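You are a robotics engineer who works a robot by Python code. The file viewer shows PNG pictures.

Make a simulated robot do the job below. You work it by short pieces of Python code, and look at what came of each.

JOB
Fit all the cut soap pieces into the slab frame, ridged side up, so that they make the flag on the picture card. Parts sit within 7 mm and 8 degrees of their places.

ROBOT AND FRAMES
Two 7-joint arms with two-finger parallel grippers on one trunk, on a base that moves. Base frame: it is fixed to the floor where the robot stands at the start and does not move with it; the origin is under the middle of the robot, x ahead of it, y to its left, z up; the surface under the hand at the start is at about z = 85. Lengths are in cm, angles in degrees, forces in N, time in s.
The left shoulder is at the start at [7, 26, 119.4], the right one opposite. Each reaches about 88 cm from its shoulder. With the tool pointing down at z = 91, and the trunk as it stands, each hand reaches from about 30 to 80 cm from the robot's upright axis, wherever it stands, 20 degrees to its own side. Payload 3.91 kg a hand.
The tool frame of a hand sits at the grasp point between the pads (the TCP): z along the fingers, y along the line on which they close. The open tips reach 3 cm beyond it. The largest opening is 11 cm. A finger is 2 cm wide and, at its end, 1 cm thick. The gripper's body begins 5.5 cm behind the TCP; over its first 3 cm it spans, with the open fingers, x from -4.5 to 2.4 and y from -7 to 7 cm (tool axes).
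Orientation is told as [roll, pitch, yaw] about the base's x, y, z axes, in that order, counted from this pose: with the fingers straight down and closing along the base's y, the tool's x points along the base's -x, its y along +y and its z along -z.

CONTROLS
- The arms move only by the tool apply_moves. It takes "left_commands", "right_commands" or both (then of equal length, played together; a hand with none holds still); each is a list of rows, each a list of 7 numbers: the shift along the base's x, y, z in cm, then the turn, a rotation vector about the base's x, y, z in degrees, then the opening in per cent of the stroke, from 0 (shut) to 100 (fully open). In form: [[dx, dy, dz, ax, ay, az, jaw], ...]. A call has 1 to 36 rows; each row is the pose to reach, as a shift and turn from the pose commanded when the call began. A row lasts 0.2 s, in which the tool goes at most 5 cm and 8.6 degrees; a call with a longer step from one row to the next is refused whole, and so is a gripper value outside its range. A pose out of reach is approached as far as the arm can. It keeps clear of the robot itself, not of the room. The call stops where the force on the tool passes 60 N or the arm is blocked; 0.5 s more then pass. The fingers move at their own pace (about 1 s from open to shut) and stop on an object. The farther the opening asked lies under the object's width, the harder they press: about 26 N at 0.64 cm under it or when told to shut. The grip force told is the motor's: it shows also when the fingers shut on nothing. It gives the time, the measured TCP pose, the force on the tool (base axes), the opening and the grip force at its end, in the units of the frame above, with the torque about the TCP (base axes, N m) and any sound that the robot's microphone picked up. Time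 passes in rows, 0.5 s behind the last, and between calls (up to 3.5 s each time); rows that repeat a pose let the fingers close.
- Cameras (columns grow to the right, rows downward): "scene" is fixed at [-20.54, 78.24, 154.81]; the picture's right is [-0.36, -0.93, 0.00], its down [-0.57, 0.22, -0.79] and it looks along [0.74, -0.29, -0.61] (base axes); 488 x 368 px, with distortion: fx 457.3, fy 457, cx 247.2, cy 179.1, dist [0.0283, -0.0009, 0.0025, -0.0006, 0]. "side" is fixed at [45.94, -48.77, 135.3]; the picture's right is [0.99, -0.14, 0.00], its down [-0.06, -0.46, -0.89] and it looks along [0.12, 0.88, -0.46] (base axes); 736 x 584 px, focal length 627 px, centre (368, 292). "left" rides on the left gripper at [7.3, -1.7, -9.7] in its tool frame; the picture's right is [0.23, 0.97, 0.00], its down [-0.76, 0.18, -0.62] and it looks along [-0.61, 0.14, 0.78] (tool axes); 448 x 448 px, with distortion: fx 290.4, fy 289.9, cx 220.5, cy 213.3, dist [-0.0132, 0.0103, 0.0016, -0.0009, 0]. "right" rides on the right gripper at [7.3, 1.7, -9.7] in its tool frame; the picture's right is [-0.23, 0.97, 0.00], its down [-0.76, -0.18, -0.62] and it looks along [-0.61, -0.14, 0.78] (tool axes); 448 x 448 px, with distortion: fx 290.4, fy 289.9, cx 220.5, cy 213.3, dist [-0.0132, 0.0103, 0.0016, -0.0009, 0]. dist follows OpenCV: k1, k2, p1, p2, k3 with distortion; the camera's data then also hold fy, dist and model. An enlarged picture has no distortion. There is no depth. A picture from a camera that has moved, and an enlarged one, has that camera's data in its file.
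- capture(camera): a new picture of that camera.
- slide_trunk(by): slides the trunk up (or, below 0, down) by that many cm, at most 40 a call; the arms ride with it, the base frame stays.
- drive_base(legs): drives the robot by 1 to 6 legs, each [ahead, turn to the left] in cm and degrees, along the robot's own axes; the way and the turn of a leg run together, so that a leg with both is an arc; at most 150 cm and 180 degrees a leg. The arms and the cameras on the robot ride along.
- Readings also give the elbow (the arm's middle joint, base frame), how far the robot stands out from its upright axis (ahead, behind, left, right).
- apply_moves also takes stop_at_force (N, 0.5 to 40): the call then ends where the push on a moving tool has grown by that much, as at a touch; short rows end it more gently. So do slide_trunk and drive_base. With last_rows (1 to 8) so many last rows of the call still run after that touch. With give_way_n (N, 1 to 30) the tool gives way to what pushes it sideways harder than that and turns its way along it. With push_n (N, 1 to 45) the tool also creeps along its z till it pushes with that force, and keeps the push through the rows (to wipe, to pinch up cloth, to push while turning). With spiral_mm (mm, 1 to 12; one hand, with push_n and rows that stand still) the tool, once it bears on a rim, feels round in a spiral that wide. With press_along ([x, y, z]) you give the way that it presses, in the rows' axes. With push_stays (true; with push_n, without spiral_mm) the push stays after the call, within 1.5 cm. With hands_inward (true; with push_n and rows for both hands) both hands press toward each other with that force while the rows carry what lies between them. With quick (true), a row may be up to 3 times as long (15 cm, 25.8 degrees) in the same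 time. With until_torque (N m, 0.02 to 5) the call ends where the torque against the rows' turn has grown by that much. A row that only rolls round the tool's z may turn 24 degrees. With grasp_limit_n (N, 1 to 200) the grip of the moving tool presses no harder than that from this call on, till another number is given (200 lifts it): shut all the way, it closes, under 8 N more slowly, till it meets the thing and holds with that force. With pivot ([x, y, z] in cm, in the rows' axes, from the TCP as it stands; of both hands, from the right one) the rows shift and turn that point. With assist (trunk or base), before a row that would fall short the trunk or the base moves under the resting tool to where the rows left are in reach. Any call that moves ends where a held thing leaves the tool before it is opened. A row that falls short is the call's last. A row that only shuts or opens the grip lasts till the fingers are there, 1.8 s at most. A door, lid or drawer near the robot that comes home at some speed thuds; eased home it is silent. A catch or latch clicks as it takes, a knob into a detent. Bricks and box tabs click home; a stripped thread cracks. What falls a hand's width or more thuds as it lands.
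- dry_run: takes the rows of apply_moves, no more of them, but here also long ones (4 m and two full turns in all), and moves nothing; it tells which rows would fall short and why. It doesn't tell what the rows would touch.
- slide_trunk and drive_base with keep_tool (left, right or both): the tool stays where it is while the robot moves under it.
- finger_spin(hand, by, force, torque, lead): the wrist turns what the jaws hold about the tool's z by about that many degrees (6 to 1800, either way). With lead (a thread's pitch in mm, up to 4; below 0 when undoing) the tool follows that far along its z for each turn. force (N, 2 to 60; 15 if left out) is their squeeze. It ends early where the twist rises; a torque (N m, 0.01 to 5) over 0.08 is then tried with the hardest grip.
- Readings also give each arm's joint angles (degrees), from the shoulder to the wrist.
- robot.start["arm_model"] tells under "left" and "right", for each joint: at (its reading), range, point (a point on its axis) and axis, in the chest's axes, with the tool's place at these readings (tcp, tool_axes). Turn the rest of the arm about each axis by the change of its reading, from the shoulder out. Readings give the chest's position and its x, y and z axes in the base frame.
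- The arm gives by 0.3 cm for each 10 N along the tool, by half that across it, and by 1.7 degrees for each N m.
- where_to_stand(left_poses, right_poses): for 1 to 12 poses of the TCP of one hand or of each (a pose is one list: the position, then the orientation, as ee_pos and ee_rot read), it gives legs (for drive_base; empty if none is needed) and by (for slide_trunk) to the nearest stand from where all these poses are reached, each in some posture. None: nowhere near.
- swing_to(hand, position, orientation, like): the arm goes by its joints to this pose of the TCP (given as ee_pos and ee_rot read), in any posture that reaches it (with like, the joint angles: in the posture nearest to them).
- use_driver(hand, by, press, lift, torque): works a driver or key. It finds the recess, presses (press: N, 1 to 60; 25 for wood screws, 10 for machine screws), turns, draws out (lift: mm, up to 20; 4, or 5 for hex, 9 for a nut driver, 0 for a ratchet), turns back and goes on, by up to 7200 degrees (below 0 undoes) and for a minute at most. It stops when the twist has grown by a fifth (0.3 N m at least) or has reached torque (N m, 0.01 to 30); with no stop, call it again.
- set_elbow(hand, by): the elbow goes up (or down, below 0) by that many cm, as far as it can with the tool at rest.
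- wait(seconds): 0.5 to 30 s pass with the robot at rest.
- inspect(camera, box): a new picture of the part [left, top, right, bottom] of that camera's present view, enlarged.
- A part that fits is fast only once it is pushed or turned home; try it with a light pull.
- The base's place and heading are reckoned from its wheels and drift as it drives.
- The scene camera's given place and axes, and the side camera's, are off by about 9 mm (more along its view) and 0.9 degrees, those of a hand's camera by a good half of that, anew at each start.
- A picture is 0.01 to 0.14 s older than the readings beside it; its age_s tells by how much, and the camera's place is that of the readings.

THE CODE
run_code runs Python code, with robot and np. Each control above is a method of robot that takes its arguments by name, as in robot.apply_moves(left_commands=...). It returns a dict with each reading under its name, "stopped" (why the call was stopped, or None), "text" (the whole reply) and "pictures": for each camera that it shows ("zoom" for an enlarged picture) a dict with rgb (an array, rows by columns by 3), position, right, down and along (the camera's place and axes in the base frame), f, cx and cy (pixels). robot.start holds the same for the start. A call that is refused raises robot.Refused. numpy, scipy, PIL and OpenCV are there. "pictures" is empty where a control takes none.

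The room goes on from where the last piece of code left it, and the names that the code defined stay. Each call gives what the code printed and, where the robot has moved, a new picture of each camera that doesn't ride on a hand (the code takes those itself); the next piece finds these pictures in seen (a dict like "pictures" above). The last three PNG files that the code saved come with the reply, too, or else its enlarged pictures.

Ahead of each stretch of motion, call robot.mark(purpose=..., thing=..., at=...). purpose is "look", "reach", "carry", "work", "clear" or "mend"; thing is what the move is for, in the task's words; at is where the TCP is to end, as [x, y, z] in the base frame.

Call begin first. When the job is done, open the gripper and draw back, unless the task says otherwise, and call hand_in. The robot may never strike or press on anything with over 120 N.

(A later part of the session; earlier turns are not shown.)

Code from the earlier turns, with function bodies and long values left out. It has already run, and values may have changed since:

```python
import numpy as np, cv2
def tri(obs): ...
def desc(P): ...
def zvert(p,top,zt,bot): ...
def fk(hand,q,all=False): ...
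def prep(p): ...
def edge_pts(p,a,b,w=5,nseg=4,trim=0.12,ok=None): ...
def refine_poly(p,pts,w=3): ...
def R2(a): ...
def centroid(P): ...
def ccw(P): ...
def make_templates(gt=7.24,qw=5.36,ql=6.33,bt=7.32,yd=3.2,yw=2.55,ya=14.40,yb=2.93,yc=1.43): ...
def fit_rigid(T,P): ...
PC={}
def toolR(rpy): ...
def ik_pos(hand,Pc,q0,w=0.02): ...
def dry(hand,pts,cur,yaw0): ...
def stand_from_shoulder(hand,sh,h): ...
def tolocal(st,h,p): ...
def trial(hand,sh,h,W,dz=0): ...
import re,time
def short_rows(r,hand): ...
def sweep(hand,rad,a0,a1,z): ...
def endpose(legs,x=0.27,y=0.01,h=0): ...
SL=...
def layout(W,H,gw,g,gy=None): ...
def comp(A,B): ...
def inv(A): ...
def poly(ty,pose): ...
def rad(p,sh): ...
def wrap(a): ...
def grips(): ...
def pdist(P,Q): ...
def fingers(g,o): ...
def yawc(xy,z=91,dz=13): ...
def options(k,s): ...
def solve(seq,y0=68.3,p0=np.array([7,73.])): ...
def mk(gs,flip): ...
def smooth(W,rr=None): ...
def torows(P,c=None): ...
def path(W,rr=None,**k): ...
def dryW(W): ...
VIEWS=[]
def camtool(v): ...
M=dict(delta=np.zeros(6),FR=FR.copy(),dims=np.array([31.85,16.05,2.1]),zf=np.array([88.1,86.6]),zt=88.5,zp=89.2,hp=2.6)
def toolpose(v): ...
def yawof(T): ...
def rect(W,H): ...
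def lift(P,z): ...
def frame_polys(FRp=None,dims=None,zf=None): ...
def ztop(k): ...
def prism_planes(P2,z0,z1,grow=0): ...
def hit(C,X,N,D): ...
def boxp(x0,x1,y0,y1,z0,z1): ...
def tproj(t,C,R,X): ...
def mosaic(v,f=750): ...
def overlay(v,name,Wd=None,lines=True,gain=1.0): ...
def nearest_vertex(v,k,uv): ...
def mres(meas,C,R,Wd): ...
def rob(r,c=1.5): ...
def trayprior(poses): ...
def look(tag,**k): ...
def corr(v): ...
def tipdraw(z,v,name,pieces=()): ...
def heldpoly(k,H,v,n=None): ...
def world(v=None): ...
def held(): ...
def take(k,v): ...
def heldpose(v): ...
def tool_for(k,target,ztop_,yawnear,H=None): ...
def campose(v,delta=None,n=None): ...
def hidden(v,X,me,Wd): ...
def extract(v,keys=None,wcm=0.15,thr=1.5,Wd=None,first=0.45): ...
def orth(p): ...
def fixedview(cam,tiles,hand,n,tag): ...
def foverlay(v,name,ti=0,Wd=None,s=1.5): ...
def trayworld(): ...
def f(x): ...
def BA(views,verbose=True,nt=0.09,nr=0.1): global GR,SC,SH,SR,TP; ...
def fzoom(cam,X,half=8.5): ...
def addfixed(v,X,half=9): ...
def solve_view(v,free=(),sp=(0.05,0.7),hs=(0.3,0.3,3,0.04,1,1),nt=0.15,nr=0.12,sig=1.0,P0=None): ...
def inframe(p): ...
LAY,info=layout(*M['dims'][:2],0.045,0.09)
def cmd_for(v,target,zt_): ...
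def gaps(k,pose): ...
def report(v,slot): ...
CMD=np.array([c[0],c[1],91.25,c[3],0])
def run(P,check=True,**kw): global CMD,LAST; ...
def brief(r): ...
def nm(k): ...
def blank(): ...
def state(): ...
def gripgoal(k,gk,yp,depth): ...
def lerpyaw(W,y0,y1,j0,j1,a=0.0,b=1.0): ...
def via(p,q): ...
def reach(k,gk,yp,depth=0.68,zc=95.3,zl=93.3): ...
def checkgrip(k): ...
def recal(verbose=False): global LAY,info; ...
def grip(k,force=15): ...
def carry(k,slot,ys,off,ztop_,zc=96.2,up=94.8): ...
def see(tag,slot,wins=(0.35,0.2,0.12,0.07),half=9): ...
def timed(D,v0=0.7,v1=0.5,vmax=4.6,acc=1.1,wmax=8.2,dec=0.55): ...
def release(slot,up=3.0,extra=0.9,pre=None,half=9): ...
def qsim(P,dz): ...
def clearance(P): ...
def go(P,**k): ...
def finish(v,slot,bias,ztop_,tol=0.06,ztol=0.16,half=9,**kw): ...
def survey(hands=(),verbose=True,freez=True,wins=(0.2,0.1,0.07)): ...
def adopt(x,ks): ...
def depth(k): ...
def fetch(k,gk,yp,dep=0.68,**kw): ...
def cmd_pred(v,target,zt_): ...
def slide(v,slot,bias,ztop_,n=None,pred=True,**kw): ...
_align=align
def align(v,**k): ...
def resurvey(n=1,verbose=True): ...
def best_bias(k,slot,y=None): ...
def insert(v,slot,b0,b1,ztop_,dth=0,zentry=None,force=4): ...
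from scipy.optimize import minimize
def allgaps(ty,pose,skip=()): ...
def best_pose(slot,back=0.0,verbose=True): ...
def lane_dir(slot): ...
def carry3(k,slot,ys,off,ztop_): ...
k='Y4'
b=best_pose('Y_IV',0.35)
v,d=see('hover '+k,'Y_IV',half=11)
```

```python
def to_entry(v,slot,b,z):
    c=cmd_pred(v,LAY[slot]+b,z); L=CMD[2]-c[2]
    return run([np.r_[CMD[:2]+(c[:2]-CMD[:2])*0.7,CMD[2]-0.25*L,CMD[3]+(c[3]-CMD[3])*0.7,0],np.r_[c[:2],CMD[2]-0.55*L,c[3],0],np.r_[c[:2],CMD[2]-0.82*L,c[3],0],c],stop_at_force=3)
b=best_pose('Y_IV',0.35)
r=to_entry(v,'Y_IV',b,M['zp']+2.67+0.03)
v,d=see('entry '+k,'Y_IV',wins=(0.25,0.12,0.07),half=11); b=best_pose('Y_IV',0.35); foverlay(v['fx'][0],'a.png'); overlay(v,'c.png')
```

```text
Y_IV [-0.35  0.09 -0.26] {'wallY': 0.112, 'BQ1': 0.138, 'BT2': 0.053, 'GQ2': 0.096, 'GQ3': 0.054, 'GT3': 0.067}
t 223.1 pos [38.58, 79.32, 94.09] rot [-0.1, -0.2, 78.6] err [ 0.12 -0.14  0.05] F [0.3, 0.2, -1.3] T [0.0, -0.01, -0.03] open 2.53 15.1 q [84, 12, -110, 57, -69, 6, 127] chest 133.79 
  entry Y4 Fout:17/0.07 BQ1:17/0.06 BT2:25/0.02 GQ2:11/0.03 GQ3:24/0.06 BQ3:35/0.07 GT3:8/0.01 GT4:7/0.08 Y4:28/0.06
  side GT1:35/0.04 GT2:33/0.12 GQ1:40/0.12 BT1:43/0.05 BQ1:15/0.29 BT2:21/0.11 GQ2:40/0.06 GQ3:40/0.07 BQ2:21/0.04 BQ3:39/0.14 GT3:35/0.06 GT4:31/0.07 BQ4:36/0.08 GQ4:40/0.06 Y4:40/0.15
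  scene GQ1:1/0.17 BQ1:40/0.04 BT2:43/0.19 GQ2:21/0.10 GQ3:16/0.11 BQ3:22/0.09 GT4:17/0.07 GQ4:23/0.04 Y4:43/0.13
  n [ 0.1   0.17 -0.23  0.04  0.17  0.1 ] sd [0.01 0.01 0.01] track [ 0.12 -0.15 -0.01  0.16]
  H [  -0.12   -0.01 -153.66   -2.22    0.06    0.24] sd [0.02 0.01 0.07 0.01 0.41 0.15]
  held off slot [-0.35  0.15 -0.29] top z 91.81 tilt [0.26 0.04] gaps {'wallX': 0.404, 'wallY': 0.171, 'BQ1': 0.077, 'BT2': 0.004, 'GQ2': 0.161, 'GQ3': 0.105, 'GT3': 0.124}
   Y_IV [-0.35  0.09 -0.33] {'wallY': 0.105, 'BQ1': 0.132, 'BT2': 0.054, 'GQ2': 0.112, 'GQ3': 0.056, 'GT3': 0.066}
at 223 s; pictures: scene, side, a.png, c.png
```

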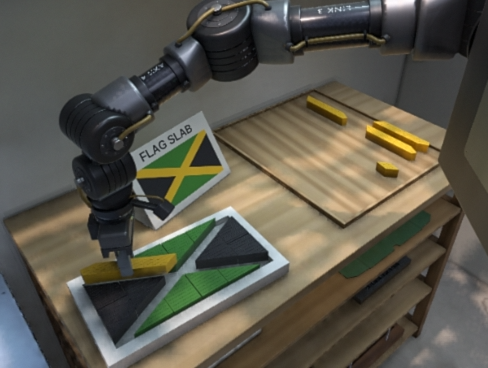

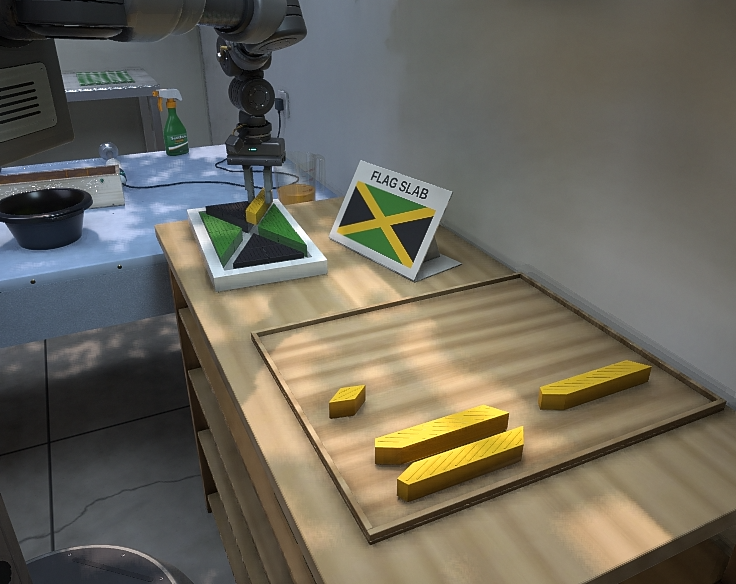

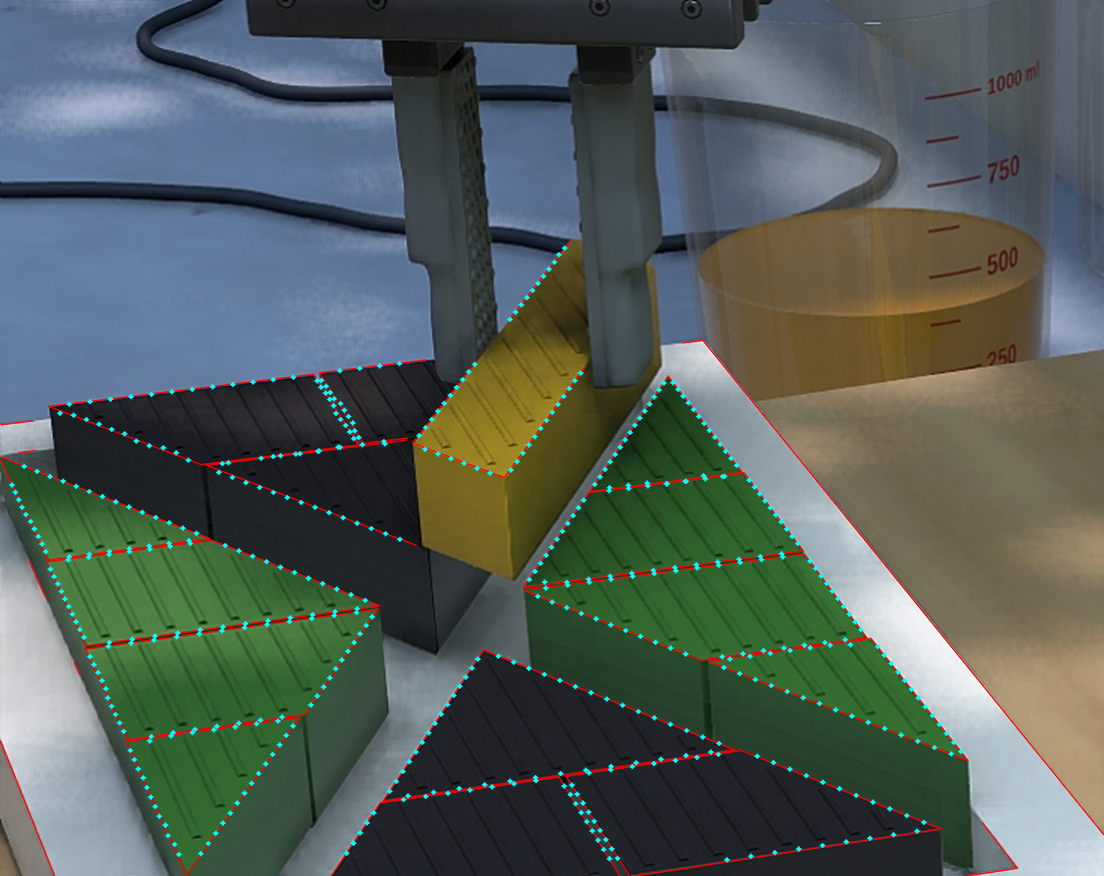

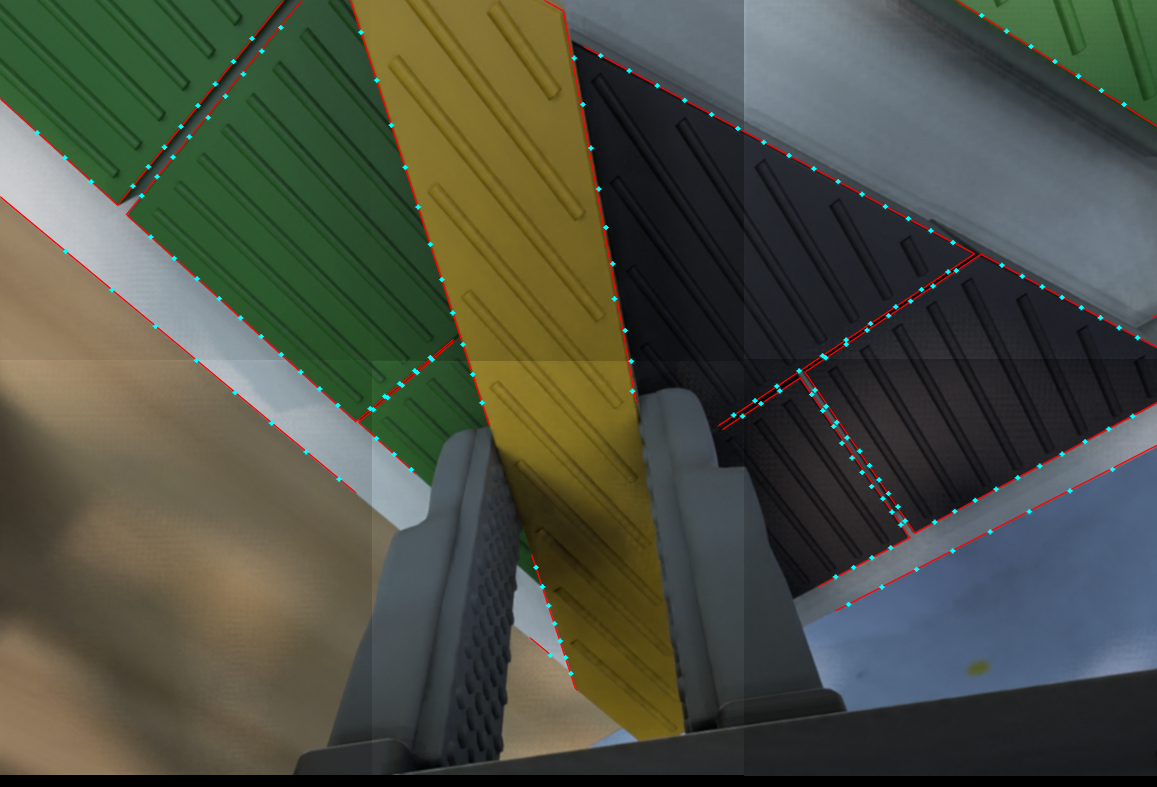

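```python
def insert2(v,slot,b0,b1,ztop_,force=4):
    z0=heldpose(v)[1]; ze=M['zp']+2.67; b0=np.array(b0,float); b1=np.array(b1,float)
    at=lambda b,z: cmd_for(v,LAY[slot]+b,z)
    P=[]; z=z0-0.08
    while z>ze-0.4: P.append(at(b0,z)); z-=0.14
    while z>ztop_+0.35: P.append(at(b0,z)); z-=0.3
    P+=[at(b0*0.65+b1*0.35,ztop_+0.17),at(b0*0.25+b1*0.75,ztop_+0.05),at(b1,ztop_)]
    return run(P,stop_at_force=force)
r=insert2(v,'Y_IV',b+[0,0.02,0],[-0.02,0.02,-0.1],M['zp']+depth(k)+0.22)
v,d=see('in '+k,'Y_IV',wins=(0.25,0.12,0.07),half=11); foverlay(v['fx'][0],'a.png'); overlay(v,'c.png'); print(depth(k))
```

```text
t 225.2 pos [38.47, 79.64, 92.31] rot [-0.1, -0.2, 78.6] err [-0.04 -0.17 -0.02] F [-1.2, 0.3, -1.0] T [0.03, 0.02, -0.02] open 2.53 15.1 q [82, 10, -111, 53, -67, 6, 125] chest 133.79 
  in Y4 Fout:14/0.05 BQ1:16/0.06 BT2:24/0.01 GQ2:8/0.01 GQ3:25/0.07 BQ3:30/0.04 GT3:10/0.02 GT4:3/0.08 Y4:27/0.05
  side GT1:35/0.04 GT2:33/0.11 GQ1:40/0.11 BT1:43/0.06 BQ1:16/0.26 BT2:23/0.17 GQ2:40/0.08 GQ3:40/0.04 BQ2:21/0.03 BQ3:38/0.14 GT3:22/0.02 GT4:31/0.06 BQ4:36/0.08 GQ4:40/0.06 Y4:40/0.10
  scene GQ1:1/0.14 BQ1:40/0.03 BT2:33/0.29 GQ2:16/0.05 GQ3:22/0.10 BQ3:22/0.04 GT3:5/0.22 GT4:17/0.06 GQ4:23/0.04 Y4:42/0.06
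  n [ 0.06 -0.08 -0.04  0.06  0.13  0.08] sd [0.01 0.01 0.01] track [ 0.09 -0.17 -0.07  0.  ]
  H [  -0.11   -0.01 -153.68   -2.24   -0.33    0.27] sd [0.02 0.01 0.06 0.01 0.41 0.14]
  held off slot [-0.04  0.03 -0.28] top z 90.01 tilt [-0.25  0.14] gaps {'wallX': 0.095, 'wallY': 0.05, 'BQ1': 0.048, 'BT2': 0.021, 'GQ2': 0.185, 'GQ3': 0.14, 'GT3': 0.142}
0.7560235877171939
at 225 s; pictures: scene, side, a.png, c.png
```

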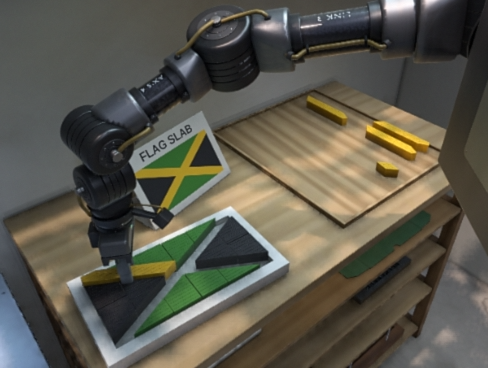

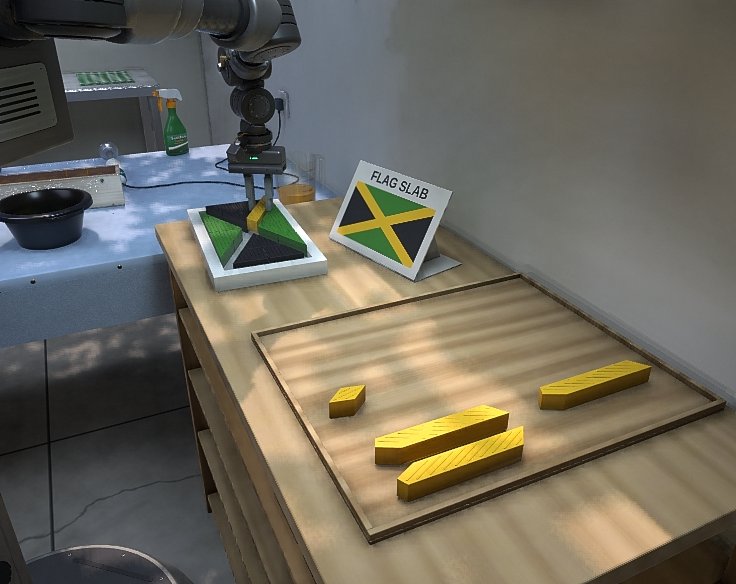

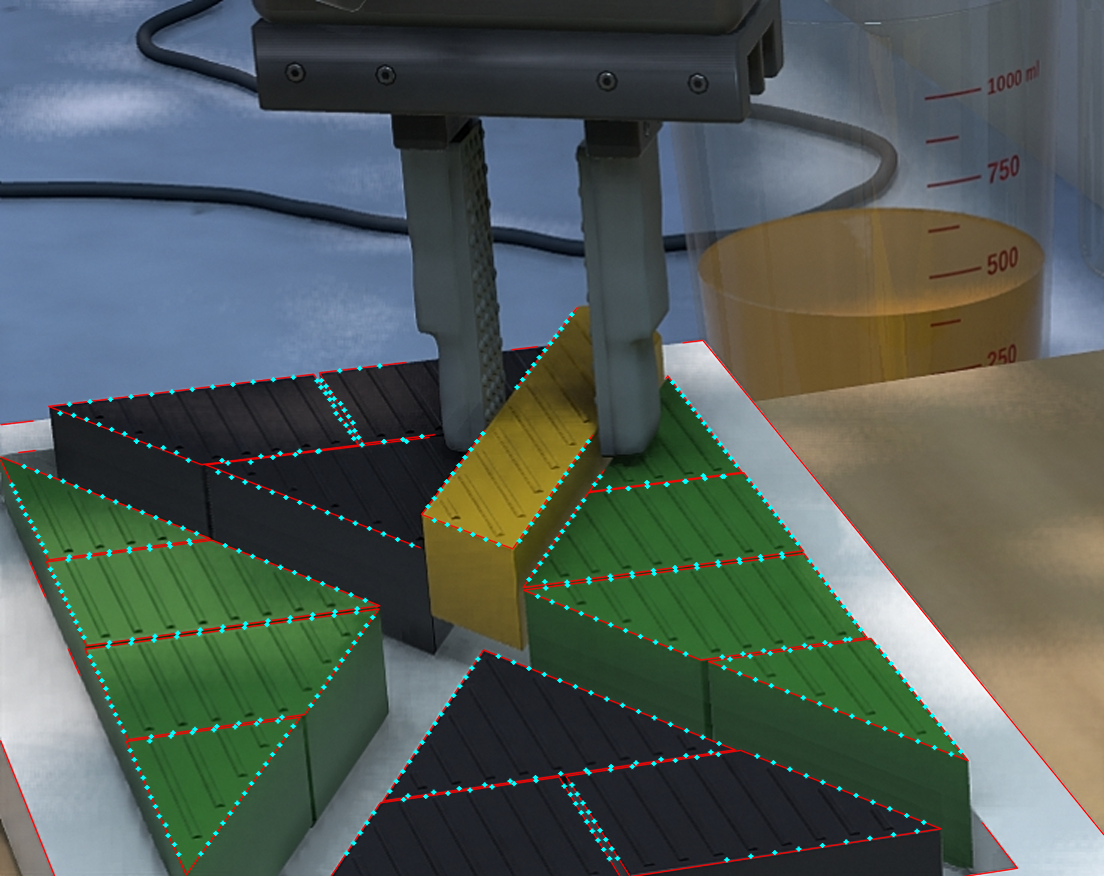

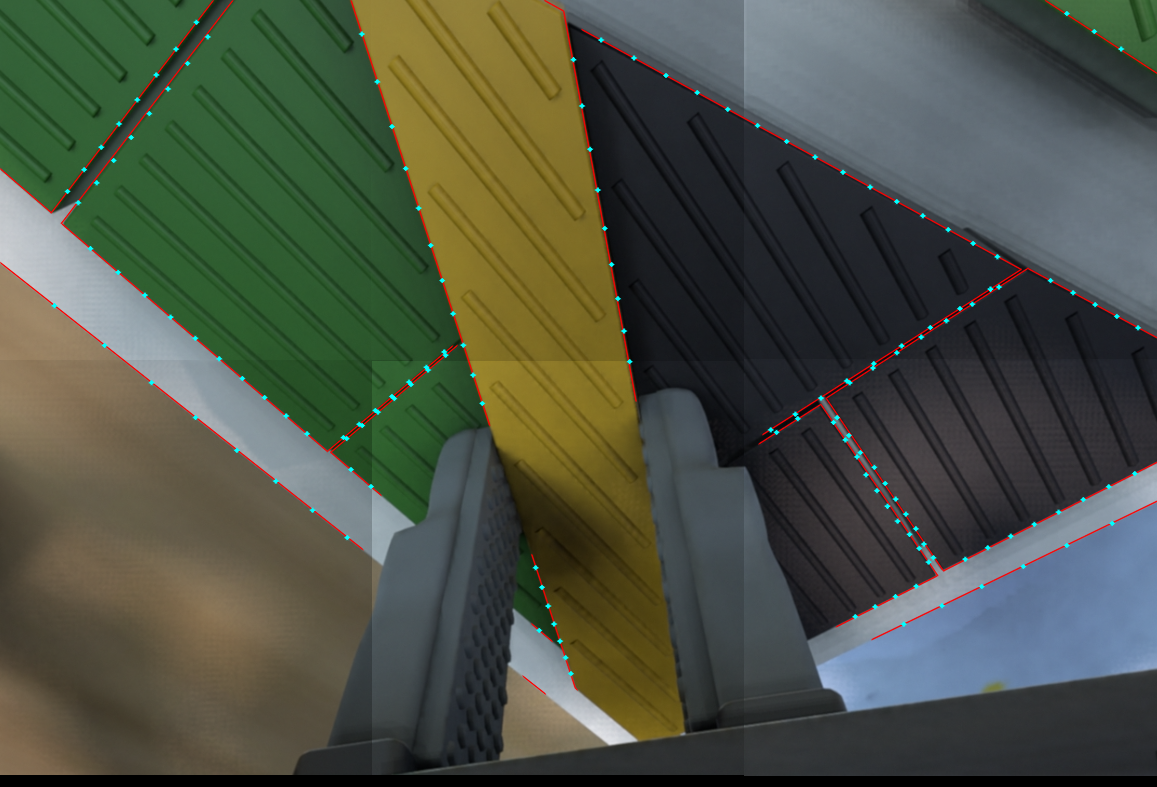

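```python
v=release('Y_IV',extra=0.7,half=11); overlay(v,'a.png')
k='Y3'; fetch(k,'Y',-343,0.72); resurvey(2)
b=best_pose('Y_III',0.35)
go(carry3(k,'Y_III',-230,b,M['zp']+2.67+0.5))
v,d=see('hover '+k,'Y_III',half=11); overlay(v,'c.png'); foverlay(v['fx'][0],'b.png')
```

```text
t 226.8 pos [38.69, 79.7, 95.51] rot [-0.1, -0.3, 78.6] err [ 0.18 -0.11  0.18] F [0.9, -0.1, 0.5] T [-0.03, -0.01, 0.0] open 3.23 0.1 q [85, 12, -109, 57, -70, 6, 127] chest 133.79 
  released Y4 Fout:25/0.05 BQ1:27/0.10 BT2:39/0.07 GQ2:12/0.01 GQ3:33/0.06 BQ3:38/0.07 GT3:27/0.12 GT4:7/0.05 Y4:57/0.10
  side GT1:35/0.05 GT2:35/0.14 GQ1:40/0.09 BT1:43/0.04 BQ1:40/0.21 BT2:43/0.11 GQ2:40/0.07 GQ3:39/0.03 BQ2:25/0.03 BQ3:38/0.16 GT3:35/0.12 GT4:31/0.07 BQ4:40/0.09 GQ4:40/0.07 Y4:63/0.09
  scene GQ1:1/0.14 BQ1:40/0.15 BT2:43/0.29 GQ2:28/0.04 GQ3:40/0.10 BQ3:23/0.05 GT3:21/0.16 GT4:18/0.04 GQ4:23/0.04 Y4:60/0.04
  n [-0.01  0.01 -0.1  -0.01  0.01 -0.03] sd [0.01 0.01 0.01] track [ 0.22 -0.17  0.12 -0.09]
  moved BT2 [ 0.03 -0.03 -0.11]
  moved Y4 [-0.01  0.03  0.13]
  placed: GT_III(-0.08,0.01,0.3) GT_II(-0.02,0.02,0.0) GQ_II(-0.01,-0.01,0.5) BT_N(-0.04,0.00,0.1) BQ_IV(0.03,-0.12,-0.0) BT_P(-0.05,-0.11,-0.2) GQ_III(-0.04,0.07,-0.6) GQ_IV(0.04,-0.00,-0.3) BQ_II(-0.03,0.01,-0.0) BQ_I(-0.04,-0.05,0.3) GT_IV(-0.01,-0.01,-0.2) GT_I(0.09,-0.03,0.5) BQ_III(-0.02,-0.06,0.4) GQ_I(0.08,-0.02,0.5) Y_IV(-0.01,0.03,-0.2)
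  rows 24 card clearance 8.3 wall reach 88.8
t 232.1 pos [83.74, 14.97, 90.68] rot [-0.1, 0.2, 18.9] err [0.08 0.05 0.11] F [-0.6, 0.0, -0.1] T [0.02, 0.03, -0.04] open 3.64 0.1 q [59, 84, -116, 47, -40, 33, 118] chest 133.82 
  grip point in tool [-0.11 -0.15] depth 0.64 yaw off -0.03 track [-0.02 -0.04  0.1   0.03] n [-0.15 -0.04  0.05] 46
t 233.4 pos [83.76, 14.94, 90.63] rot [0.0, 0.2, 18.9] err [0.1  0.02 0.06] F [0.3, 0.0, 0.2] T [0.0, -0.05, 0.01] open 2.54 15.3 q [59, 84, -116, 46, -40, 33, 118] chest 133.82 
  width 2.58 H [  0.09  -0.04 153.37  -2.35  -0.09  -0.68] edges 27
  frame shift [ 0.01  0.   -0.03]
  placed: GT_III(-0.06,0.02,0.3) GT_II(-0.02,0.01,-0.0) GQ_II(-0.01,-0.01,0.5) BT_N(-0.05,0.01,0.2) BQ_IV(0.02,-0.12,-0.1) BT_P(-0.04,-0.11,-0.1) GQ_III(-0.04,0.06,-0.6) GQ_IV(0.04,-0.01,-0.4) BQ_II(-0.01,0.01,-0.0) BQ_I(-0.03,-0.04,0.3) GT_IV(-0.01,-0.02,-0.1) GT_I(0.10,-0.03,0.5) BQ_III(-0.01,-0.05,0.3) GQ_I(0.08,-0.02,0.4) Y_IV(-0.01,0.03,-0.2)
   Y_III [0.3  0.18 0.55] {'wallX': 0.368, 'wallY': 0.166, 'GT1': 0.091, 'BT1': 0.096, 'GQ2': 0.086, 'GQ3': 0.299, 'BQ4': 0.085, 'Y4': 0.189}
  rows 21 card clearance 7.3 wall reach 92.9
t 237.9 pos [42.58, 63.71, 94.65] rot [-0.2, 0.1, 132.4] err [-0.13  0.09  0.05] F [0.0, 0.3, -1.2] T [-0.01, -0.01, -0.04] open 2.52 15.3 q [84, 37, -108, 100, -69, -8, 88] chest 133.8 
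  hover Y3 Fout:24/0.04 GT1:11/0.02 GT2:31/0.06 GQ1:11/0.03 BT1:21/0.03 GQ2:8/0.05 GQ3:3/0.14 BQ2:32/0.04 BQ4:18/0.11 Y3:26/0.04 Y4:1/0.24
  side GT2:18/0.20 GQ1:22/0.17 BT1:43/0.06 BQ1:31/0.11 BT2:33/0.17 BQ2:40/0.05 BQ3:20/0.14 GT3:2/0.17 BQ4:40/0.21 GQ4:18/0.04 Y3:44/0.10 Y4:10/0.04
  scene GT1:4/0.13 GT2:26/0.07 GQ1:14/0.08 BT1:41/0.13 GQ2:23/0.08 GQ3:21/0.05 BQ2:30/0.09 BQ4:40/0.17 Y3:28/0.07 Y4:13/0.03
  n [ 0.05  0.07 -0.05 -0.11  0.06  0.1 ] sd [0.01 0.01 0.01] track [-0.06 -0.13 -0.01  0.08]
  H [ -0.01  -0.   153.19  -2.18   0.17  -0.17] sd [0.02 0.01 0.07 0.01 0.4  0.13]
  moved GQ3 [-0.14 -0.02 -0.06]
  moved Y4 [ 0.02  0.05 -0.07]
  held off slot [0.25 0.34 0.44] top z 92.41 tilt [0.15 0.16] gaps {'wallX': 0.308, 'wallY': 0.34, 'GT1': 0.29, 'BT1': -0.068, 'GQ2': 0.245, 'GQ3': 0.334, 'BQ4': -0.103, 'Y4': 0.379}
at 238 s; pictures: scene, side, a.png, c.png, b.png
```

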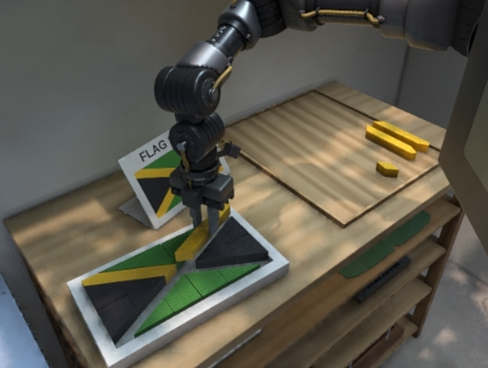

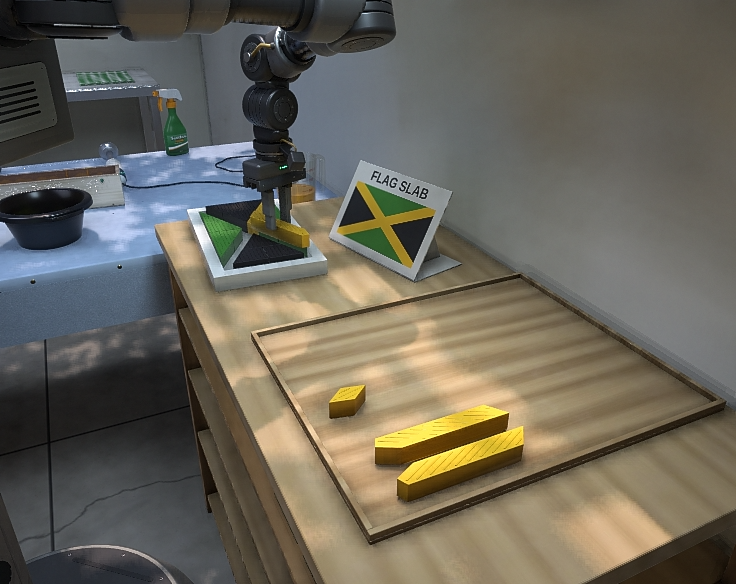

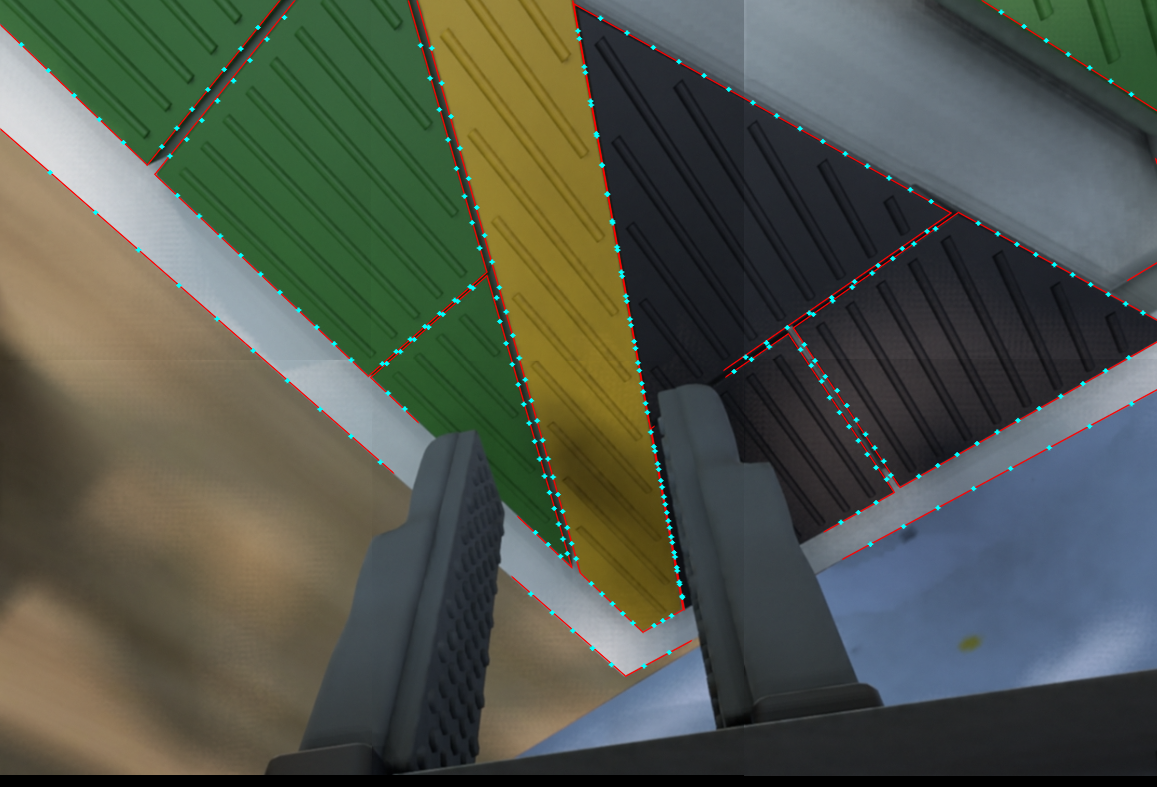

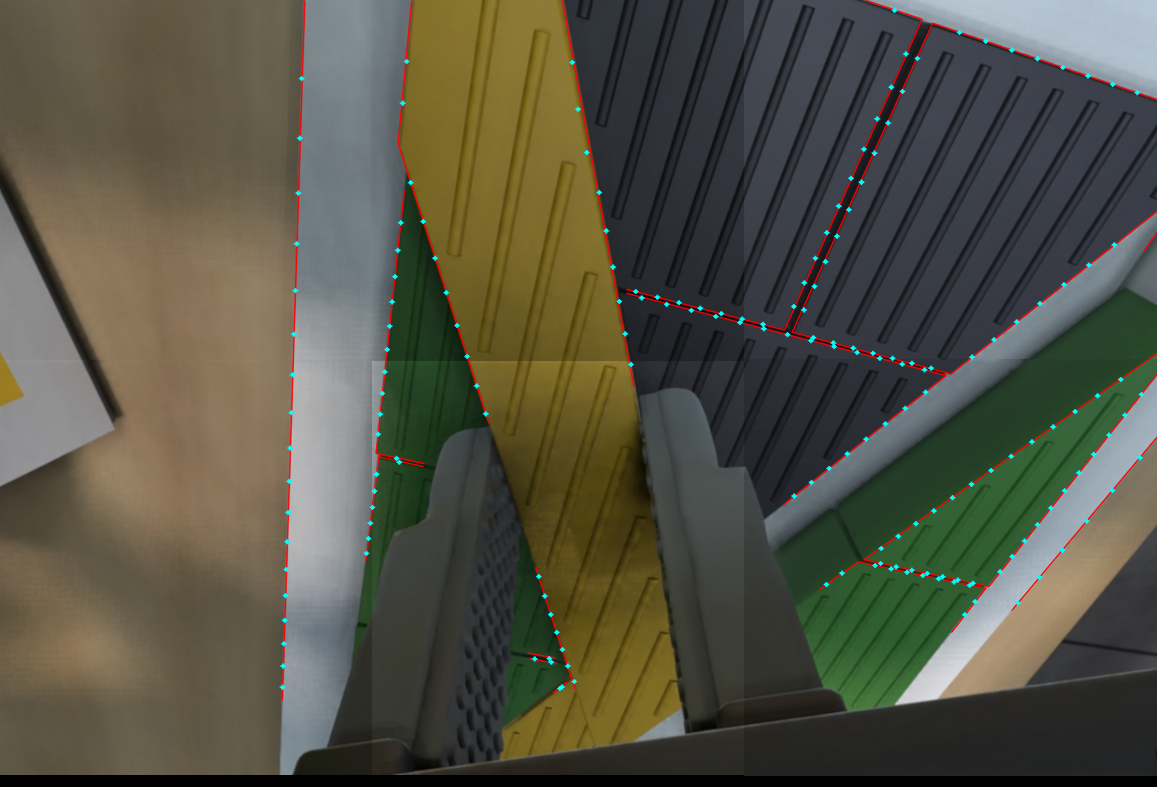

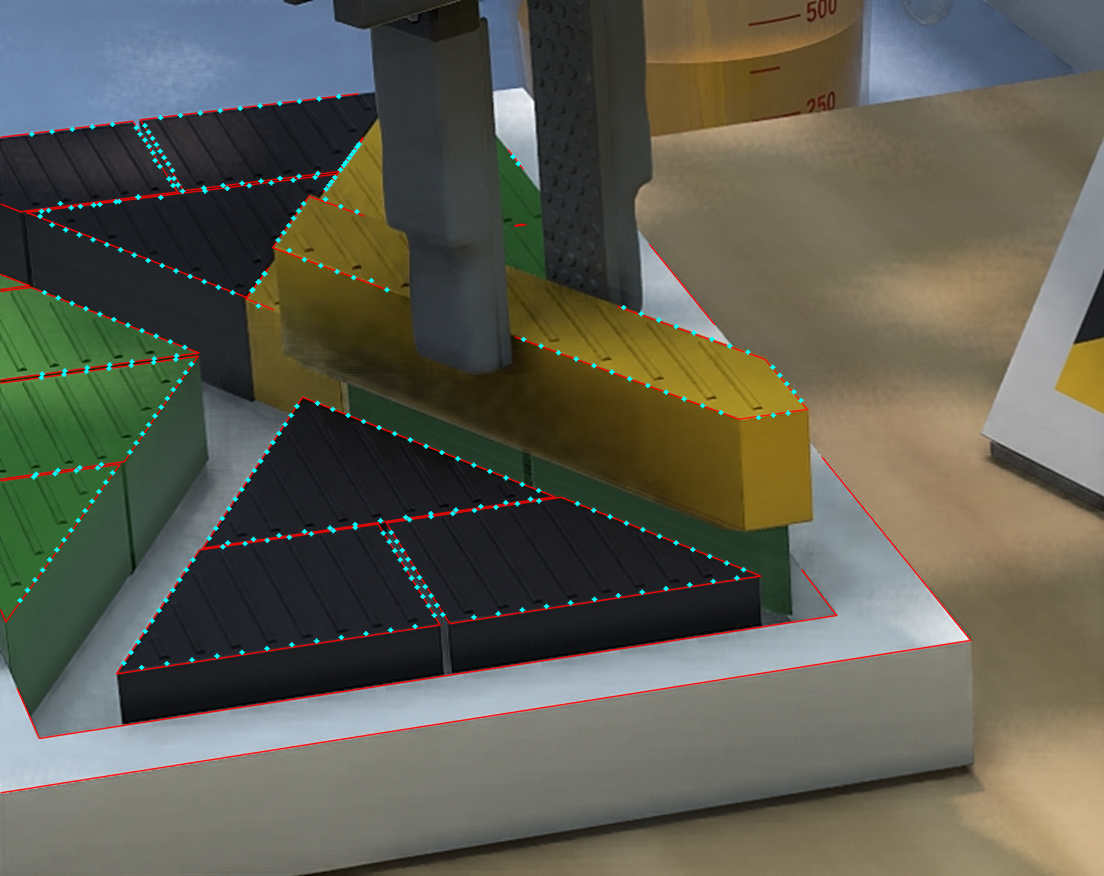

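```python
PC['GQ3']['pose']=comp(M['FR'],LAY['GQ_IV']+[0.04,-0.01,-0.4]); PC['Y4']['pose']=comp(M['FR'],LAY['Y_IV']+[-0.01,0.03,-0.2])
RIGID=[False]
def align(v,**k):
    act=held() or ([j for j in PC if PC[j].get('sp')==(0.15,2)]+[None])[0]
    for j,q in PC.items():
        if q['where']=='placed' and j!=act and act:
            A=world(v)[act][:,:2]
            q['sp']=(0.04,0.5) if (not RIGID[0] and pdist(A,poly(q['type'],q['pose']))<1.0) else (0.005,0.06)
    _align(v,**k)
import io,contextlib
def see(tag,slot,wins=(0.35,0.2,0.12,0.07),half=11,rigid=False):
    v=look(tag); addfixed(v,np.r_[comp(M['FR'],LAY[slot])[:2],89.5],half); RIGID[0]=rigid; kk=held()
    buf=io.StringIO()
    with contextlib.redirect_stdout(buf): align(v,wins=wins,hs=(0.3,0.3,3,0.1,1,1))
    RIGID[0]=False; PC[kk]['H0']=PC[kk]['H'].copy()
    for l in buf.getvalue().split('\n'):
        if l.startswith(('  n ','  H ','  moved')): print(l)
    print('  own edges',re.findall(kk+r':(\S+)',buf.getvalue()))
    d=report(v,slot); return v,d
RIGID[0]=True; PC[k]['H0']=PC[k]['H'].copy(); align(v,wins=(0.12,0.07),verbose=False,hs=(0.3,0.3,3,0.1,1,1)); RIGID[0]=False; print(PC[k]['H']); report(v,'Y_III')
b=best_pose('Y_III',0.35)
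r=to_entry(v,'Y_III',b,M['zp']+2.67+0.03)
v,d=see('entry '+k,'Y_III',wins=(0.25,0.12,0.07),rigid=True); foverlay(v['fx'][0],'a.png'); overlay(v,'c.png')
```

```text
[ -0.01   0.01 153.15  -2.15   0.    -0.07]
  held off slot [0.24 0.35 0.39] top z 92.43 tilt [0.   0.11] gaps {'wallX': 0.299, 'wallY': 0.351, 'GT1': 0.301, 'BT1': -0.069, 'GQ2': 0.25, 'BQ4': -0.112, 'Y4': 0.335}
   Y_III [0.3  0.17 0.67] {'wallX': 0.377, 'wallY': 0.143, 'GT1': 0.09, 'BT1': 0.083, 'GQ2': 0.078, 'GQ3': 0.312, 'BQ4': 0.081, 'Y4': 0.194}
t 239.0 pos [42.74, 63.65, 93.96] rot [-0.2, 0.2, 132.4] err [-0.   -0.08  0.03] F [0.6, -0.7, -0.2] T [0.0, 0.01, 0.0] open 2.52 15.0 q [84, 37, -109, 100, -69, -9, 87] chest 133.8 
  n [ 0.03  0.03 -0.04 -0.12  0.09  0.07] sd [0.01 0.01 0.01] track [ 0.08 -0.18 -0.04 -0.25]
  H [ -0.01  -0.02 153.2   -2.2   -0.04  -0.49] sd [0.02 0.01 0.08 0.01 0.4  0.13]
  own edges ['26/0.08', '43/0.08', '28/0.16']
  held off slot [0.27 0.15 0.4 ] top z 91.69 tilt [ 0.2  -0.19] gaps {'wallX': 0.333, 'wallY': 0.151, 'GT1': 0.108, 'BT1': 0.12, 'GQ2': 0.059, 'GQ3': 0.264, 'BQ4': 0.081, 'Y4': 0.148}
at 239 s; pictures: scene, side, a.png, c.png
```

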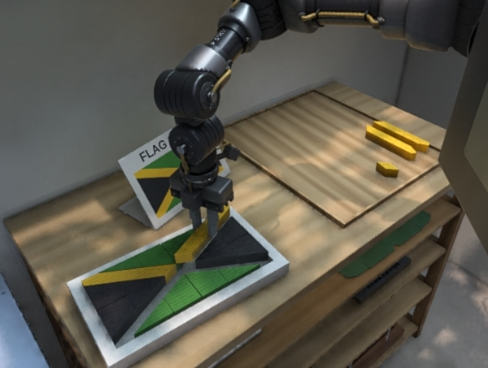

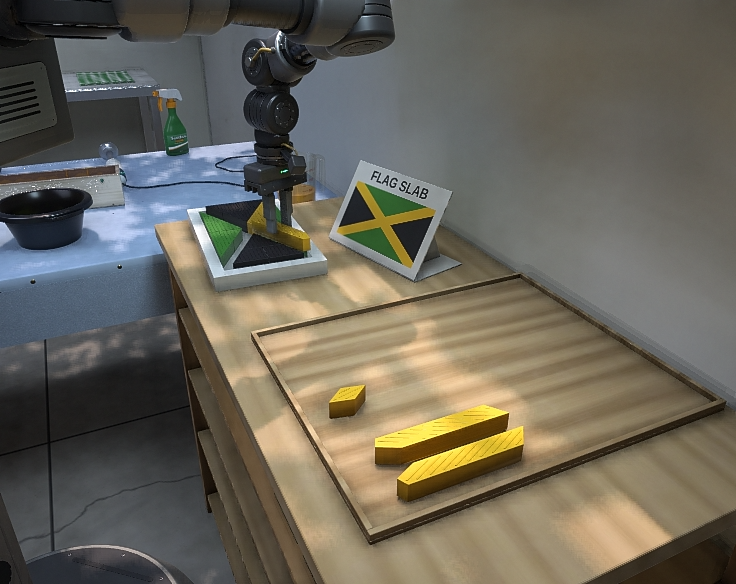

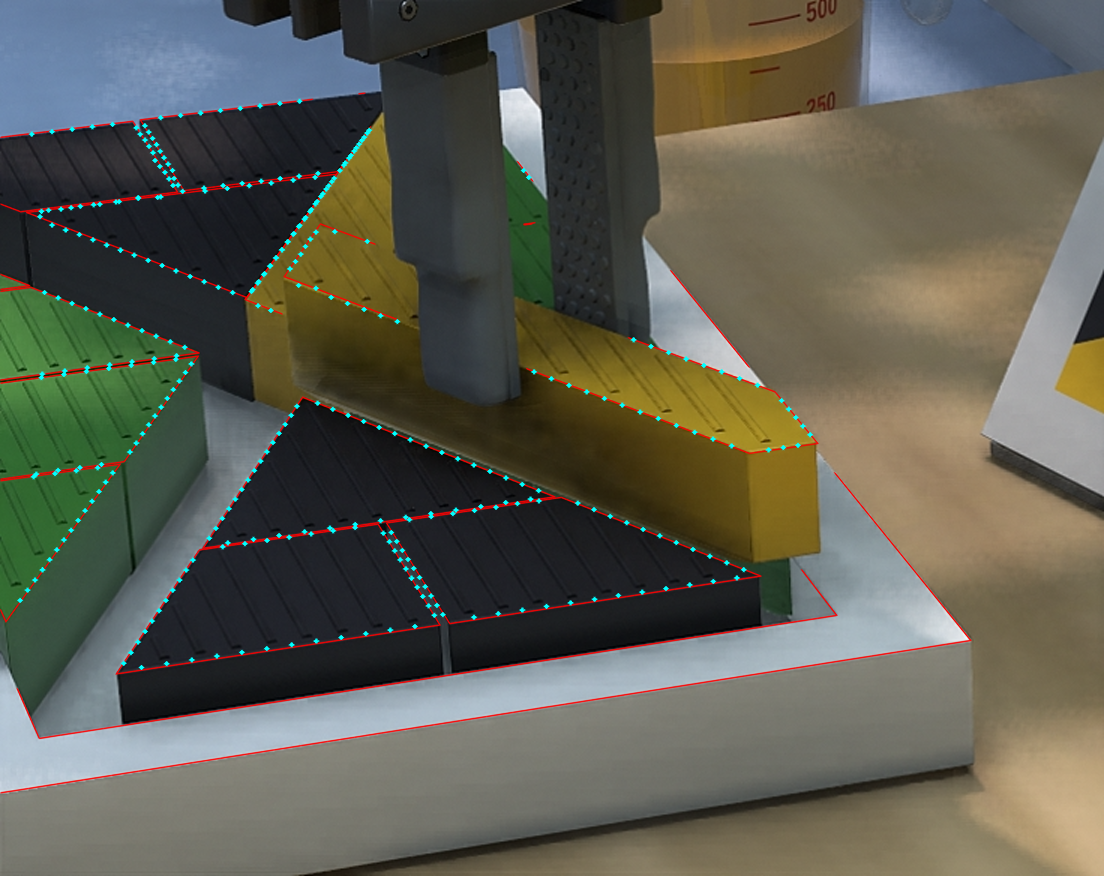

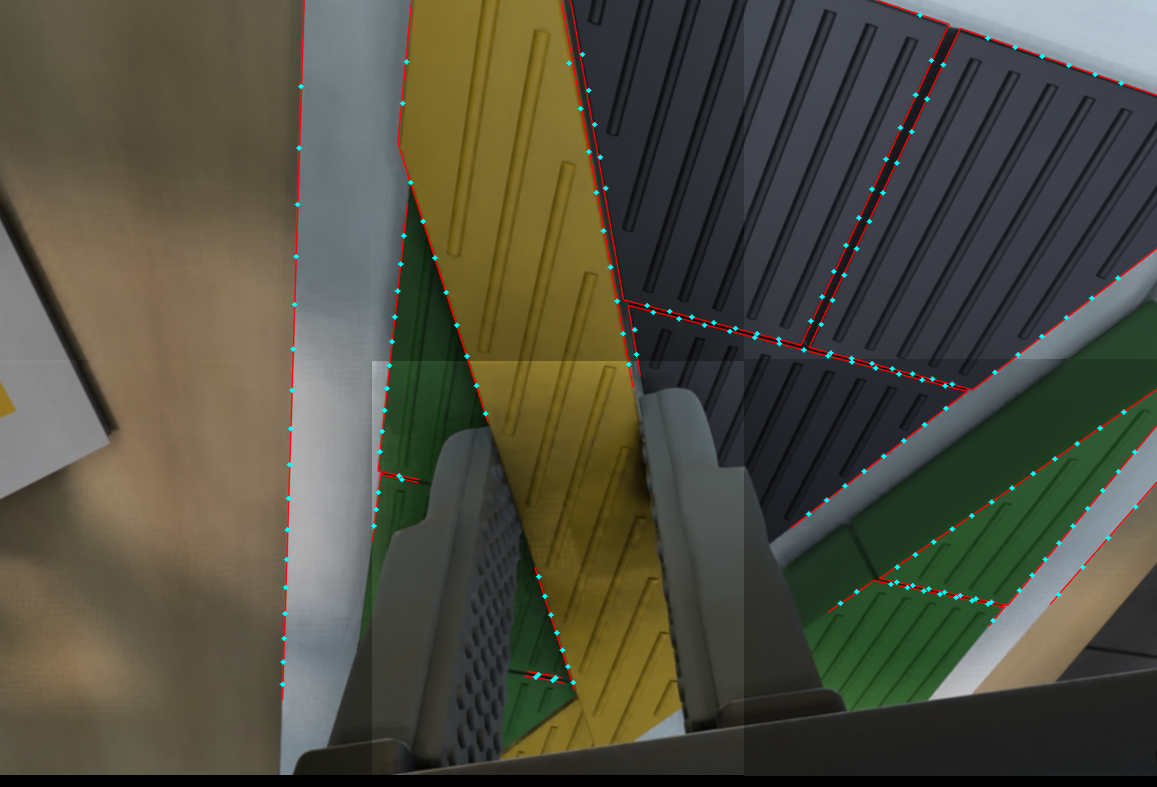

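```python
print(gaps(k,LAY['Y_III']+[0.0,0.04,0.35]))
r=insert2(v,'Y_III',[0.28,0.17,0.5],[0.0,0.04,0.35],M['zp']+depth(k)+0.25); assert not r['stopped']
v,d=see('in '+k,'Y_III',wins=(0.25,0.12,0.07)); assert np.abs(d[:2]).max()<0.14
v=release('Y_III',extra=0.7,half=11); overlay(v,'a.png')
k='Y1'; fetch(k,'Y',-163,0.72); resurvey(2)
b=best_pose('Y_I',0.35)
go(carry3(k,'Y_I',-230,b,M['zp']+2.67+0.5))
v,d=see('hover '+k,'Y_I',rigid=True); overlay(v,'c.png'); foverlay(v['fx'][0],'b.png')
```

```text
{'wallX': 0.059, 'wallY': 0.05, 'GT1': 0.14, 'BT1': 0.1, 'GQ2': 0.083, 'GQ3': 0.283, 'BQ4': 0.052, 'Y4': 0.167}
t 240.8 pos [42.88, 63.32, 92.48] rot [-0.1, 0.1, 132.8] err [-0.04 -0.18  0.09] F [-0.8, 0.6, -0.9] T [0.0, -0.05, 0.0] open 2.52 15.3 q [82, 37, -109, 98, -67, -10, 86] chest 133.8 
  n [ 0.08 -0.01 -0.09 -0.08  0.06  0.09] sd [0.01 0.01 0.01] track [ 0.03 -0.11  0.07  0.35]
  H [  0.03  -0.01 153.31  -2.26  -0.36  -0.24] sd [0.02 0.01 0.07 0.01 0.38 0.13]
  own edges ['26/0.02', '41/0.05', '28/0.11']
  held off slot [0.12 0.08 1.06] top z 90.19 tilt [-0.22 -0.27] gaps {'wallX': 0.207, 'wallY': -0.006, 'GT1': 0.065, 'BT1': 0.061, 'GQ2': 0.09, 'GQ3': 0.357, 'BQ4': 0.102, 'Y4': 0.253}
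t 242.4 pos [43.03, 63.29, 95.59] rot [0.0, 0.1, 132.3] err [ 0.11 -0.21  0.2 ] F [0.7, 0.1, 0.8] T [0.0, 0.03, 0.0] open 3.24 0.0 q [85, 38, -108, 102, -71, -8, 88] chest 133.8 
  released Y3 Fout:25/0.03 GT1:28/0.09 GT2:33/0.06 GQ1:11/0.09 BT1:34/0.06 GQ2:18/0.14 GQ3:8/0.08 BQ2:35/0.06 BQ4:30/0.05 Y3:59/0.07 Y4:5/0.10
  side GT1:31/0.07 GT2:19/0.22 GQ1:24/0.14 BT1:43/0.19 BQ1:32/0.07 BT2:43/0.10 GQ2:34/0.06 GQ3:16/0.17 BQ2:40/0.04 BQ3:22/0.16 GT3:7/0.26 GT4:1/0.02 BQ4:40/0.33 GQ4:19/0.02 Y3:66/0.05 Y4:35/0.06
  scene GT1:24/0.06 GT2:28/0.08 GQ1:16/0.10 BT1:42/0.29 BT2:3/0.01 GQ2:40/0.17 GQ3:21/0.06 BQ2:30/0.13 BQ4:40/0.14 GQ4:2/0.09 Y3:56/0.04 Y4:16/0.07
  n [ 0.14 -0.   -0.12 -0.12  0.16 -0.02] sd [0.01 0.01 0.01] track [ 0.13 -0.27  0.1  -0.18]
  moved GT1 [ 0.09 -0.35 -0.05]
  moved GQ3 [-0.14 -0.04  0.13]
  moved Y3 [-0.04 -0.02 -0.77]
  moved Y4 [ 0.01  0.05 -0.01]
  placed: GT_III(-0.43,0.00,0.4) GT_II(-0.02,0.01,-0.0) GQ_II(-0.01,-0.01,0.5) BT_N(-0.03,-0.01,0.3) BQ_IV(0.02,-0.13,-0.1) BT_P(-0.05,-0.11,-0.1) GQ_III(-0.04,0.08,-0.6) GQ_IV(0.05,0.16,-0.2) BQ_II(-0.02,0.02,-0.0) BQ_I(-0.03,-0.04,0.3) GT_IV(-0.01,-0.01,-0.1) GT_I(0.10,-0.03,0.5) BQ_III(-0.01,-0.09,0.2) GQ_I(0.08,-0.02,0.5) Y_III(0.11,0.12,0.3) Y_IV(0.03,-0.00,-0.3)
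  rows 19 card clearance 9.4 wall reach 71.3
t 246.6 pos [61.94, 7.34, 90.72] rot [-0.2, -0.2, -161.1] err [ 0.03 -0.13  0.15] F [-0.3, 0.6, 0.4] T [-0.01, 0.03, 0.01] open 3.65 0.0 q [81, 120, -129, 102, -43, -4, -62] chest 133.79 
  grip point in tool [0.01 0.02] depth 0.65 yaw off 0.05 track [ 0.11 -0.14  0.09 -0.05] n [0.12 0.04 0.05] 81
t 247.8 pos [61.94, 7.38, 90.71] rot [0.1, -0.2, -161.1] err [ 0.03 -0.09  0.14] F [-0.9, -0.2, 1.6] T [-0.08, 0.13, 0.0] open 2.53 15.9 q [81, 120, -129, 102, -43, -5, -62] chest 133.79 
  width 2.58 H [  0.02  -0.04 -26.5   -2.37   0.43  -0.27] edges 27
  frame shift [ 0.01  0.   -0.03]
  placed: GT_III(-0.43,0.00,0.4) GT_II(-0.01,0.00,-0.0) GQ_II(-0.01,-0.02,0.5) BT_N(-0.02,-0.00,0.4) BQ_IV(-0.01,-0.11,-0.2) BT_P(-0.04,-0.11,-0.2) GQ_III(-0.04,0.08,-0.6) GQ_IV(0.04,-0.00,-0.3) BQ_II(-0.02,0.02,0.0) BQ_I(-0.03,-0.05,0.3) GT_IV(-0.01,-0.01,-0.3) GT_I(0.09,-0.04,0.5) BQ_III(-0.01,-0.09,0.2) GQ_I(0.09,-0.02,0.5) Y_III(0.13,0.13,0.3) Y_IV(-0.00,0.03,-0.2)
   Y_I [-0.3  -0.19  0.01] {'wallX': 0.343, 'wallY': 0.242, 'GQ1': 0.198, 'BT2': 0.173, 'BQ3': 0.103, 'GT4': 0.079, 'GQ4': 0.073, 'Y4': 0.071}
  rows 24 card clearance 14.3 wall reach 71.3
t 253.0 pos [30.87, 77.17, 94.7] rot [-0.2, -0.2, 131.8] err [ 0.27 -0.05  0.08] F [-0.2, -0.1, -1.6] T [0.0, -0.02, 0.01] open 2.53 15.7 q [84, 10, -108, 71, -70, 0, 88] chest 134.48 
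  n [ 0.   -0.15 -0.05  0.01  0.06  0.08] sd [0.01 0.01 0.01] track [ 0.21 -0.16  0.06 -0.  ]
  H [ -0.06  -0.02 -26.67  -2.27   0.59   0.05] sd [0.03 0.01 0.08 0.02 0.4  0.15]
  own edges ['27/0.07', '40/0.13', '27/0.12']
  held off slot [-0.41 -0.28 -0.16] top z 92.41 tilt [0.44 0.29] gaps {'wallX': 0.444, 'wallY': 0.35, 'GQ1': 0.208, 'BT2': 0.162, 'BQ3': 0.046, 'GT4': 0.106, 'GQ4': 0.087, 'Y4': 0.059}
at 253 s; pictures: scene, side, a.png, c.png, b.png
```

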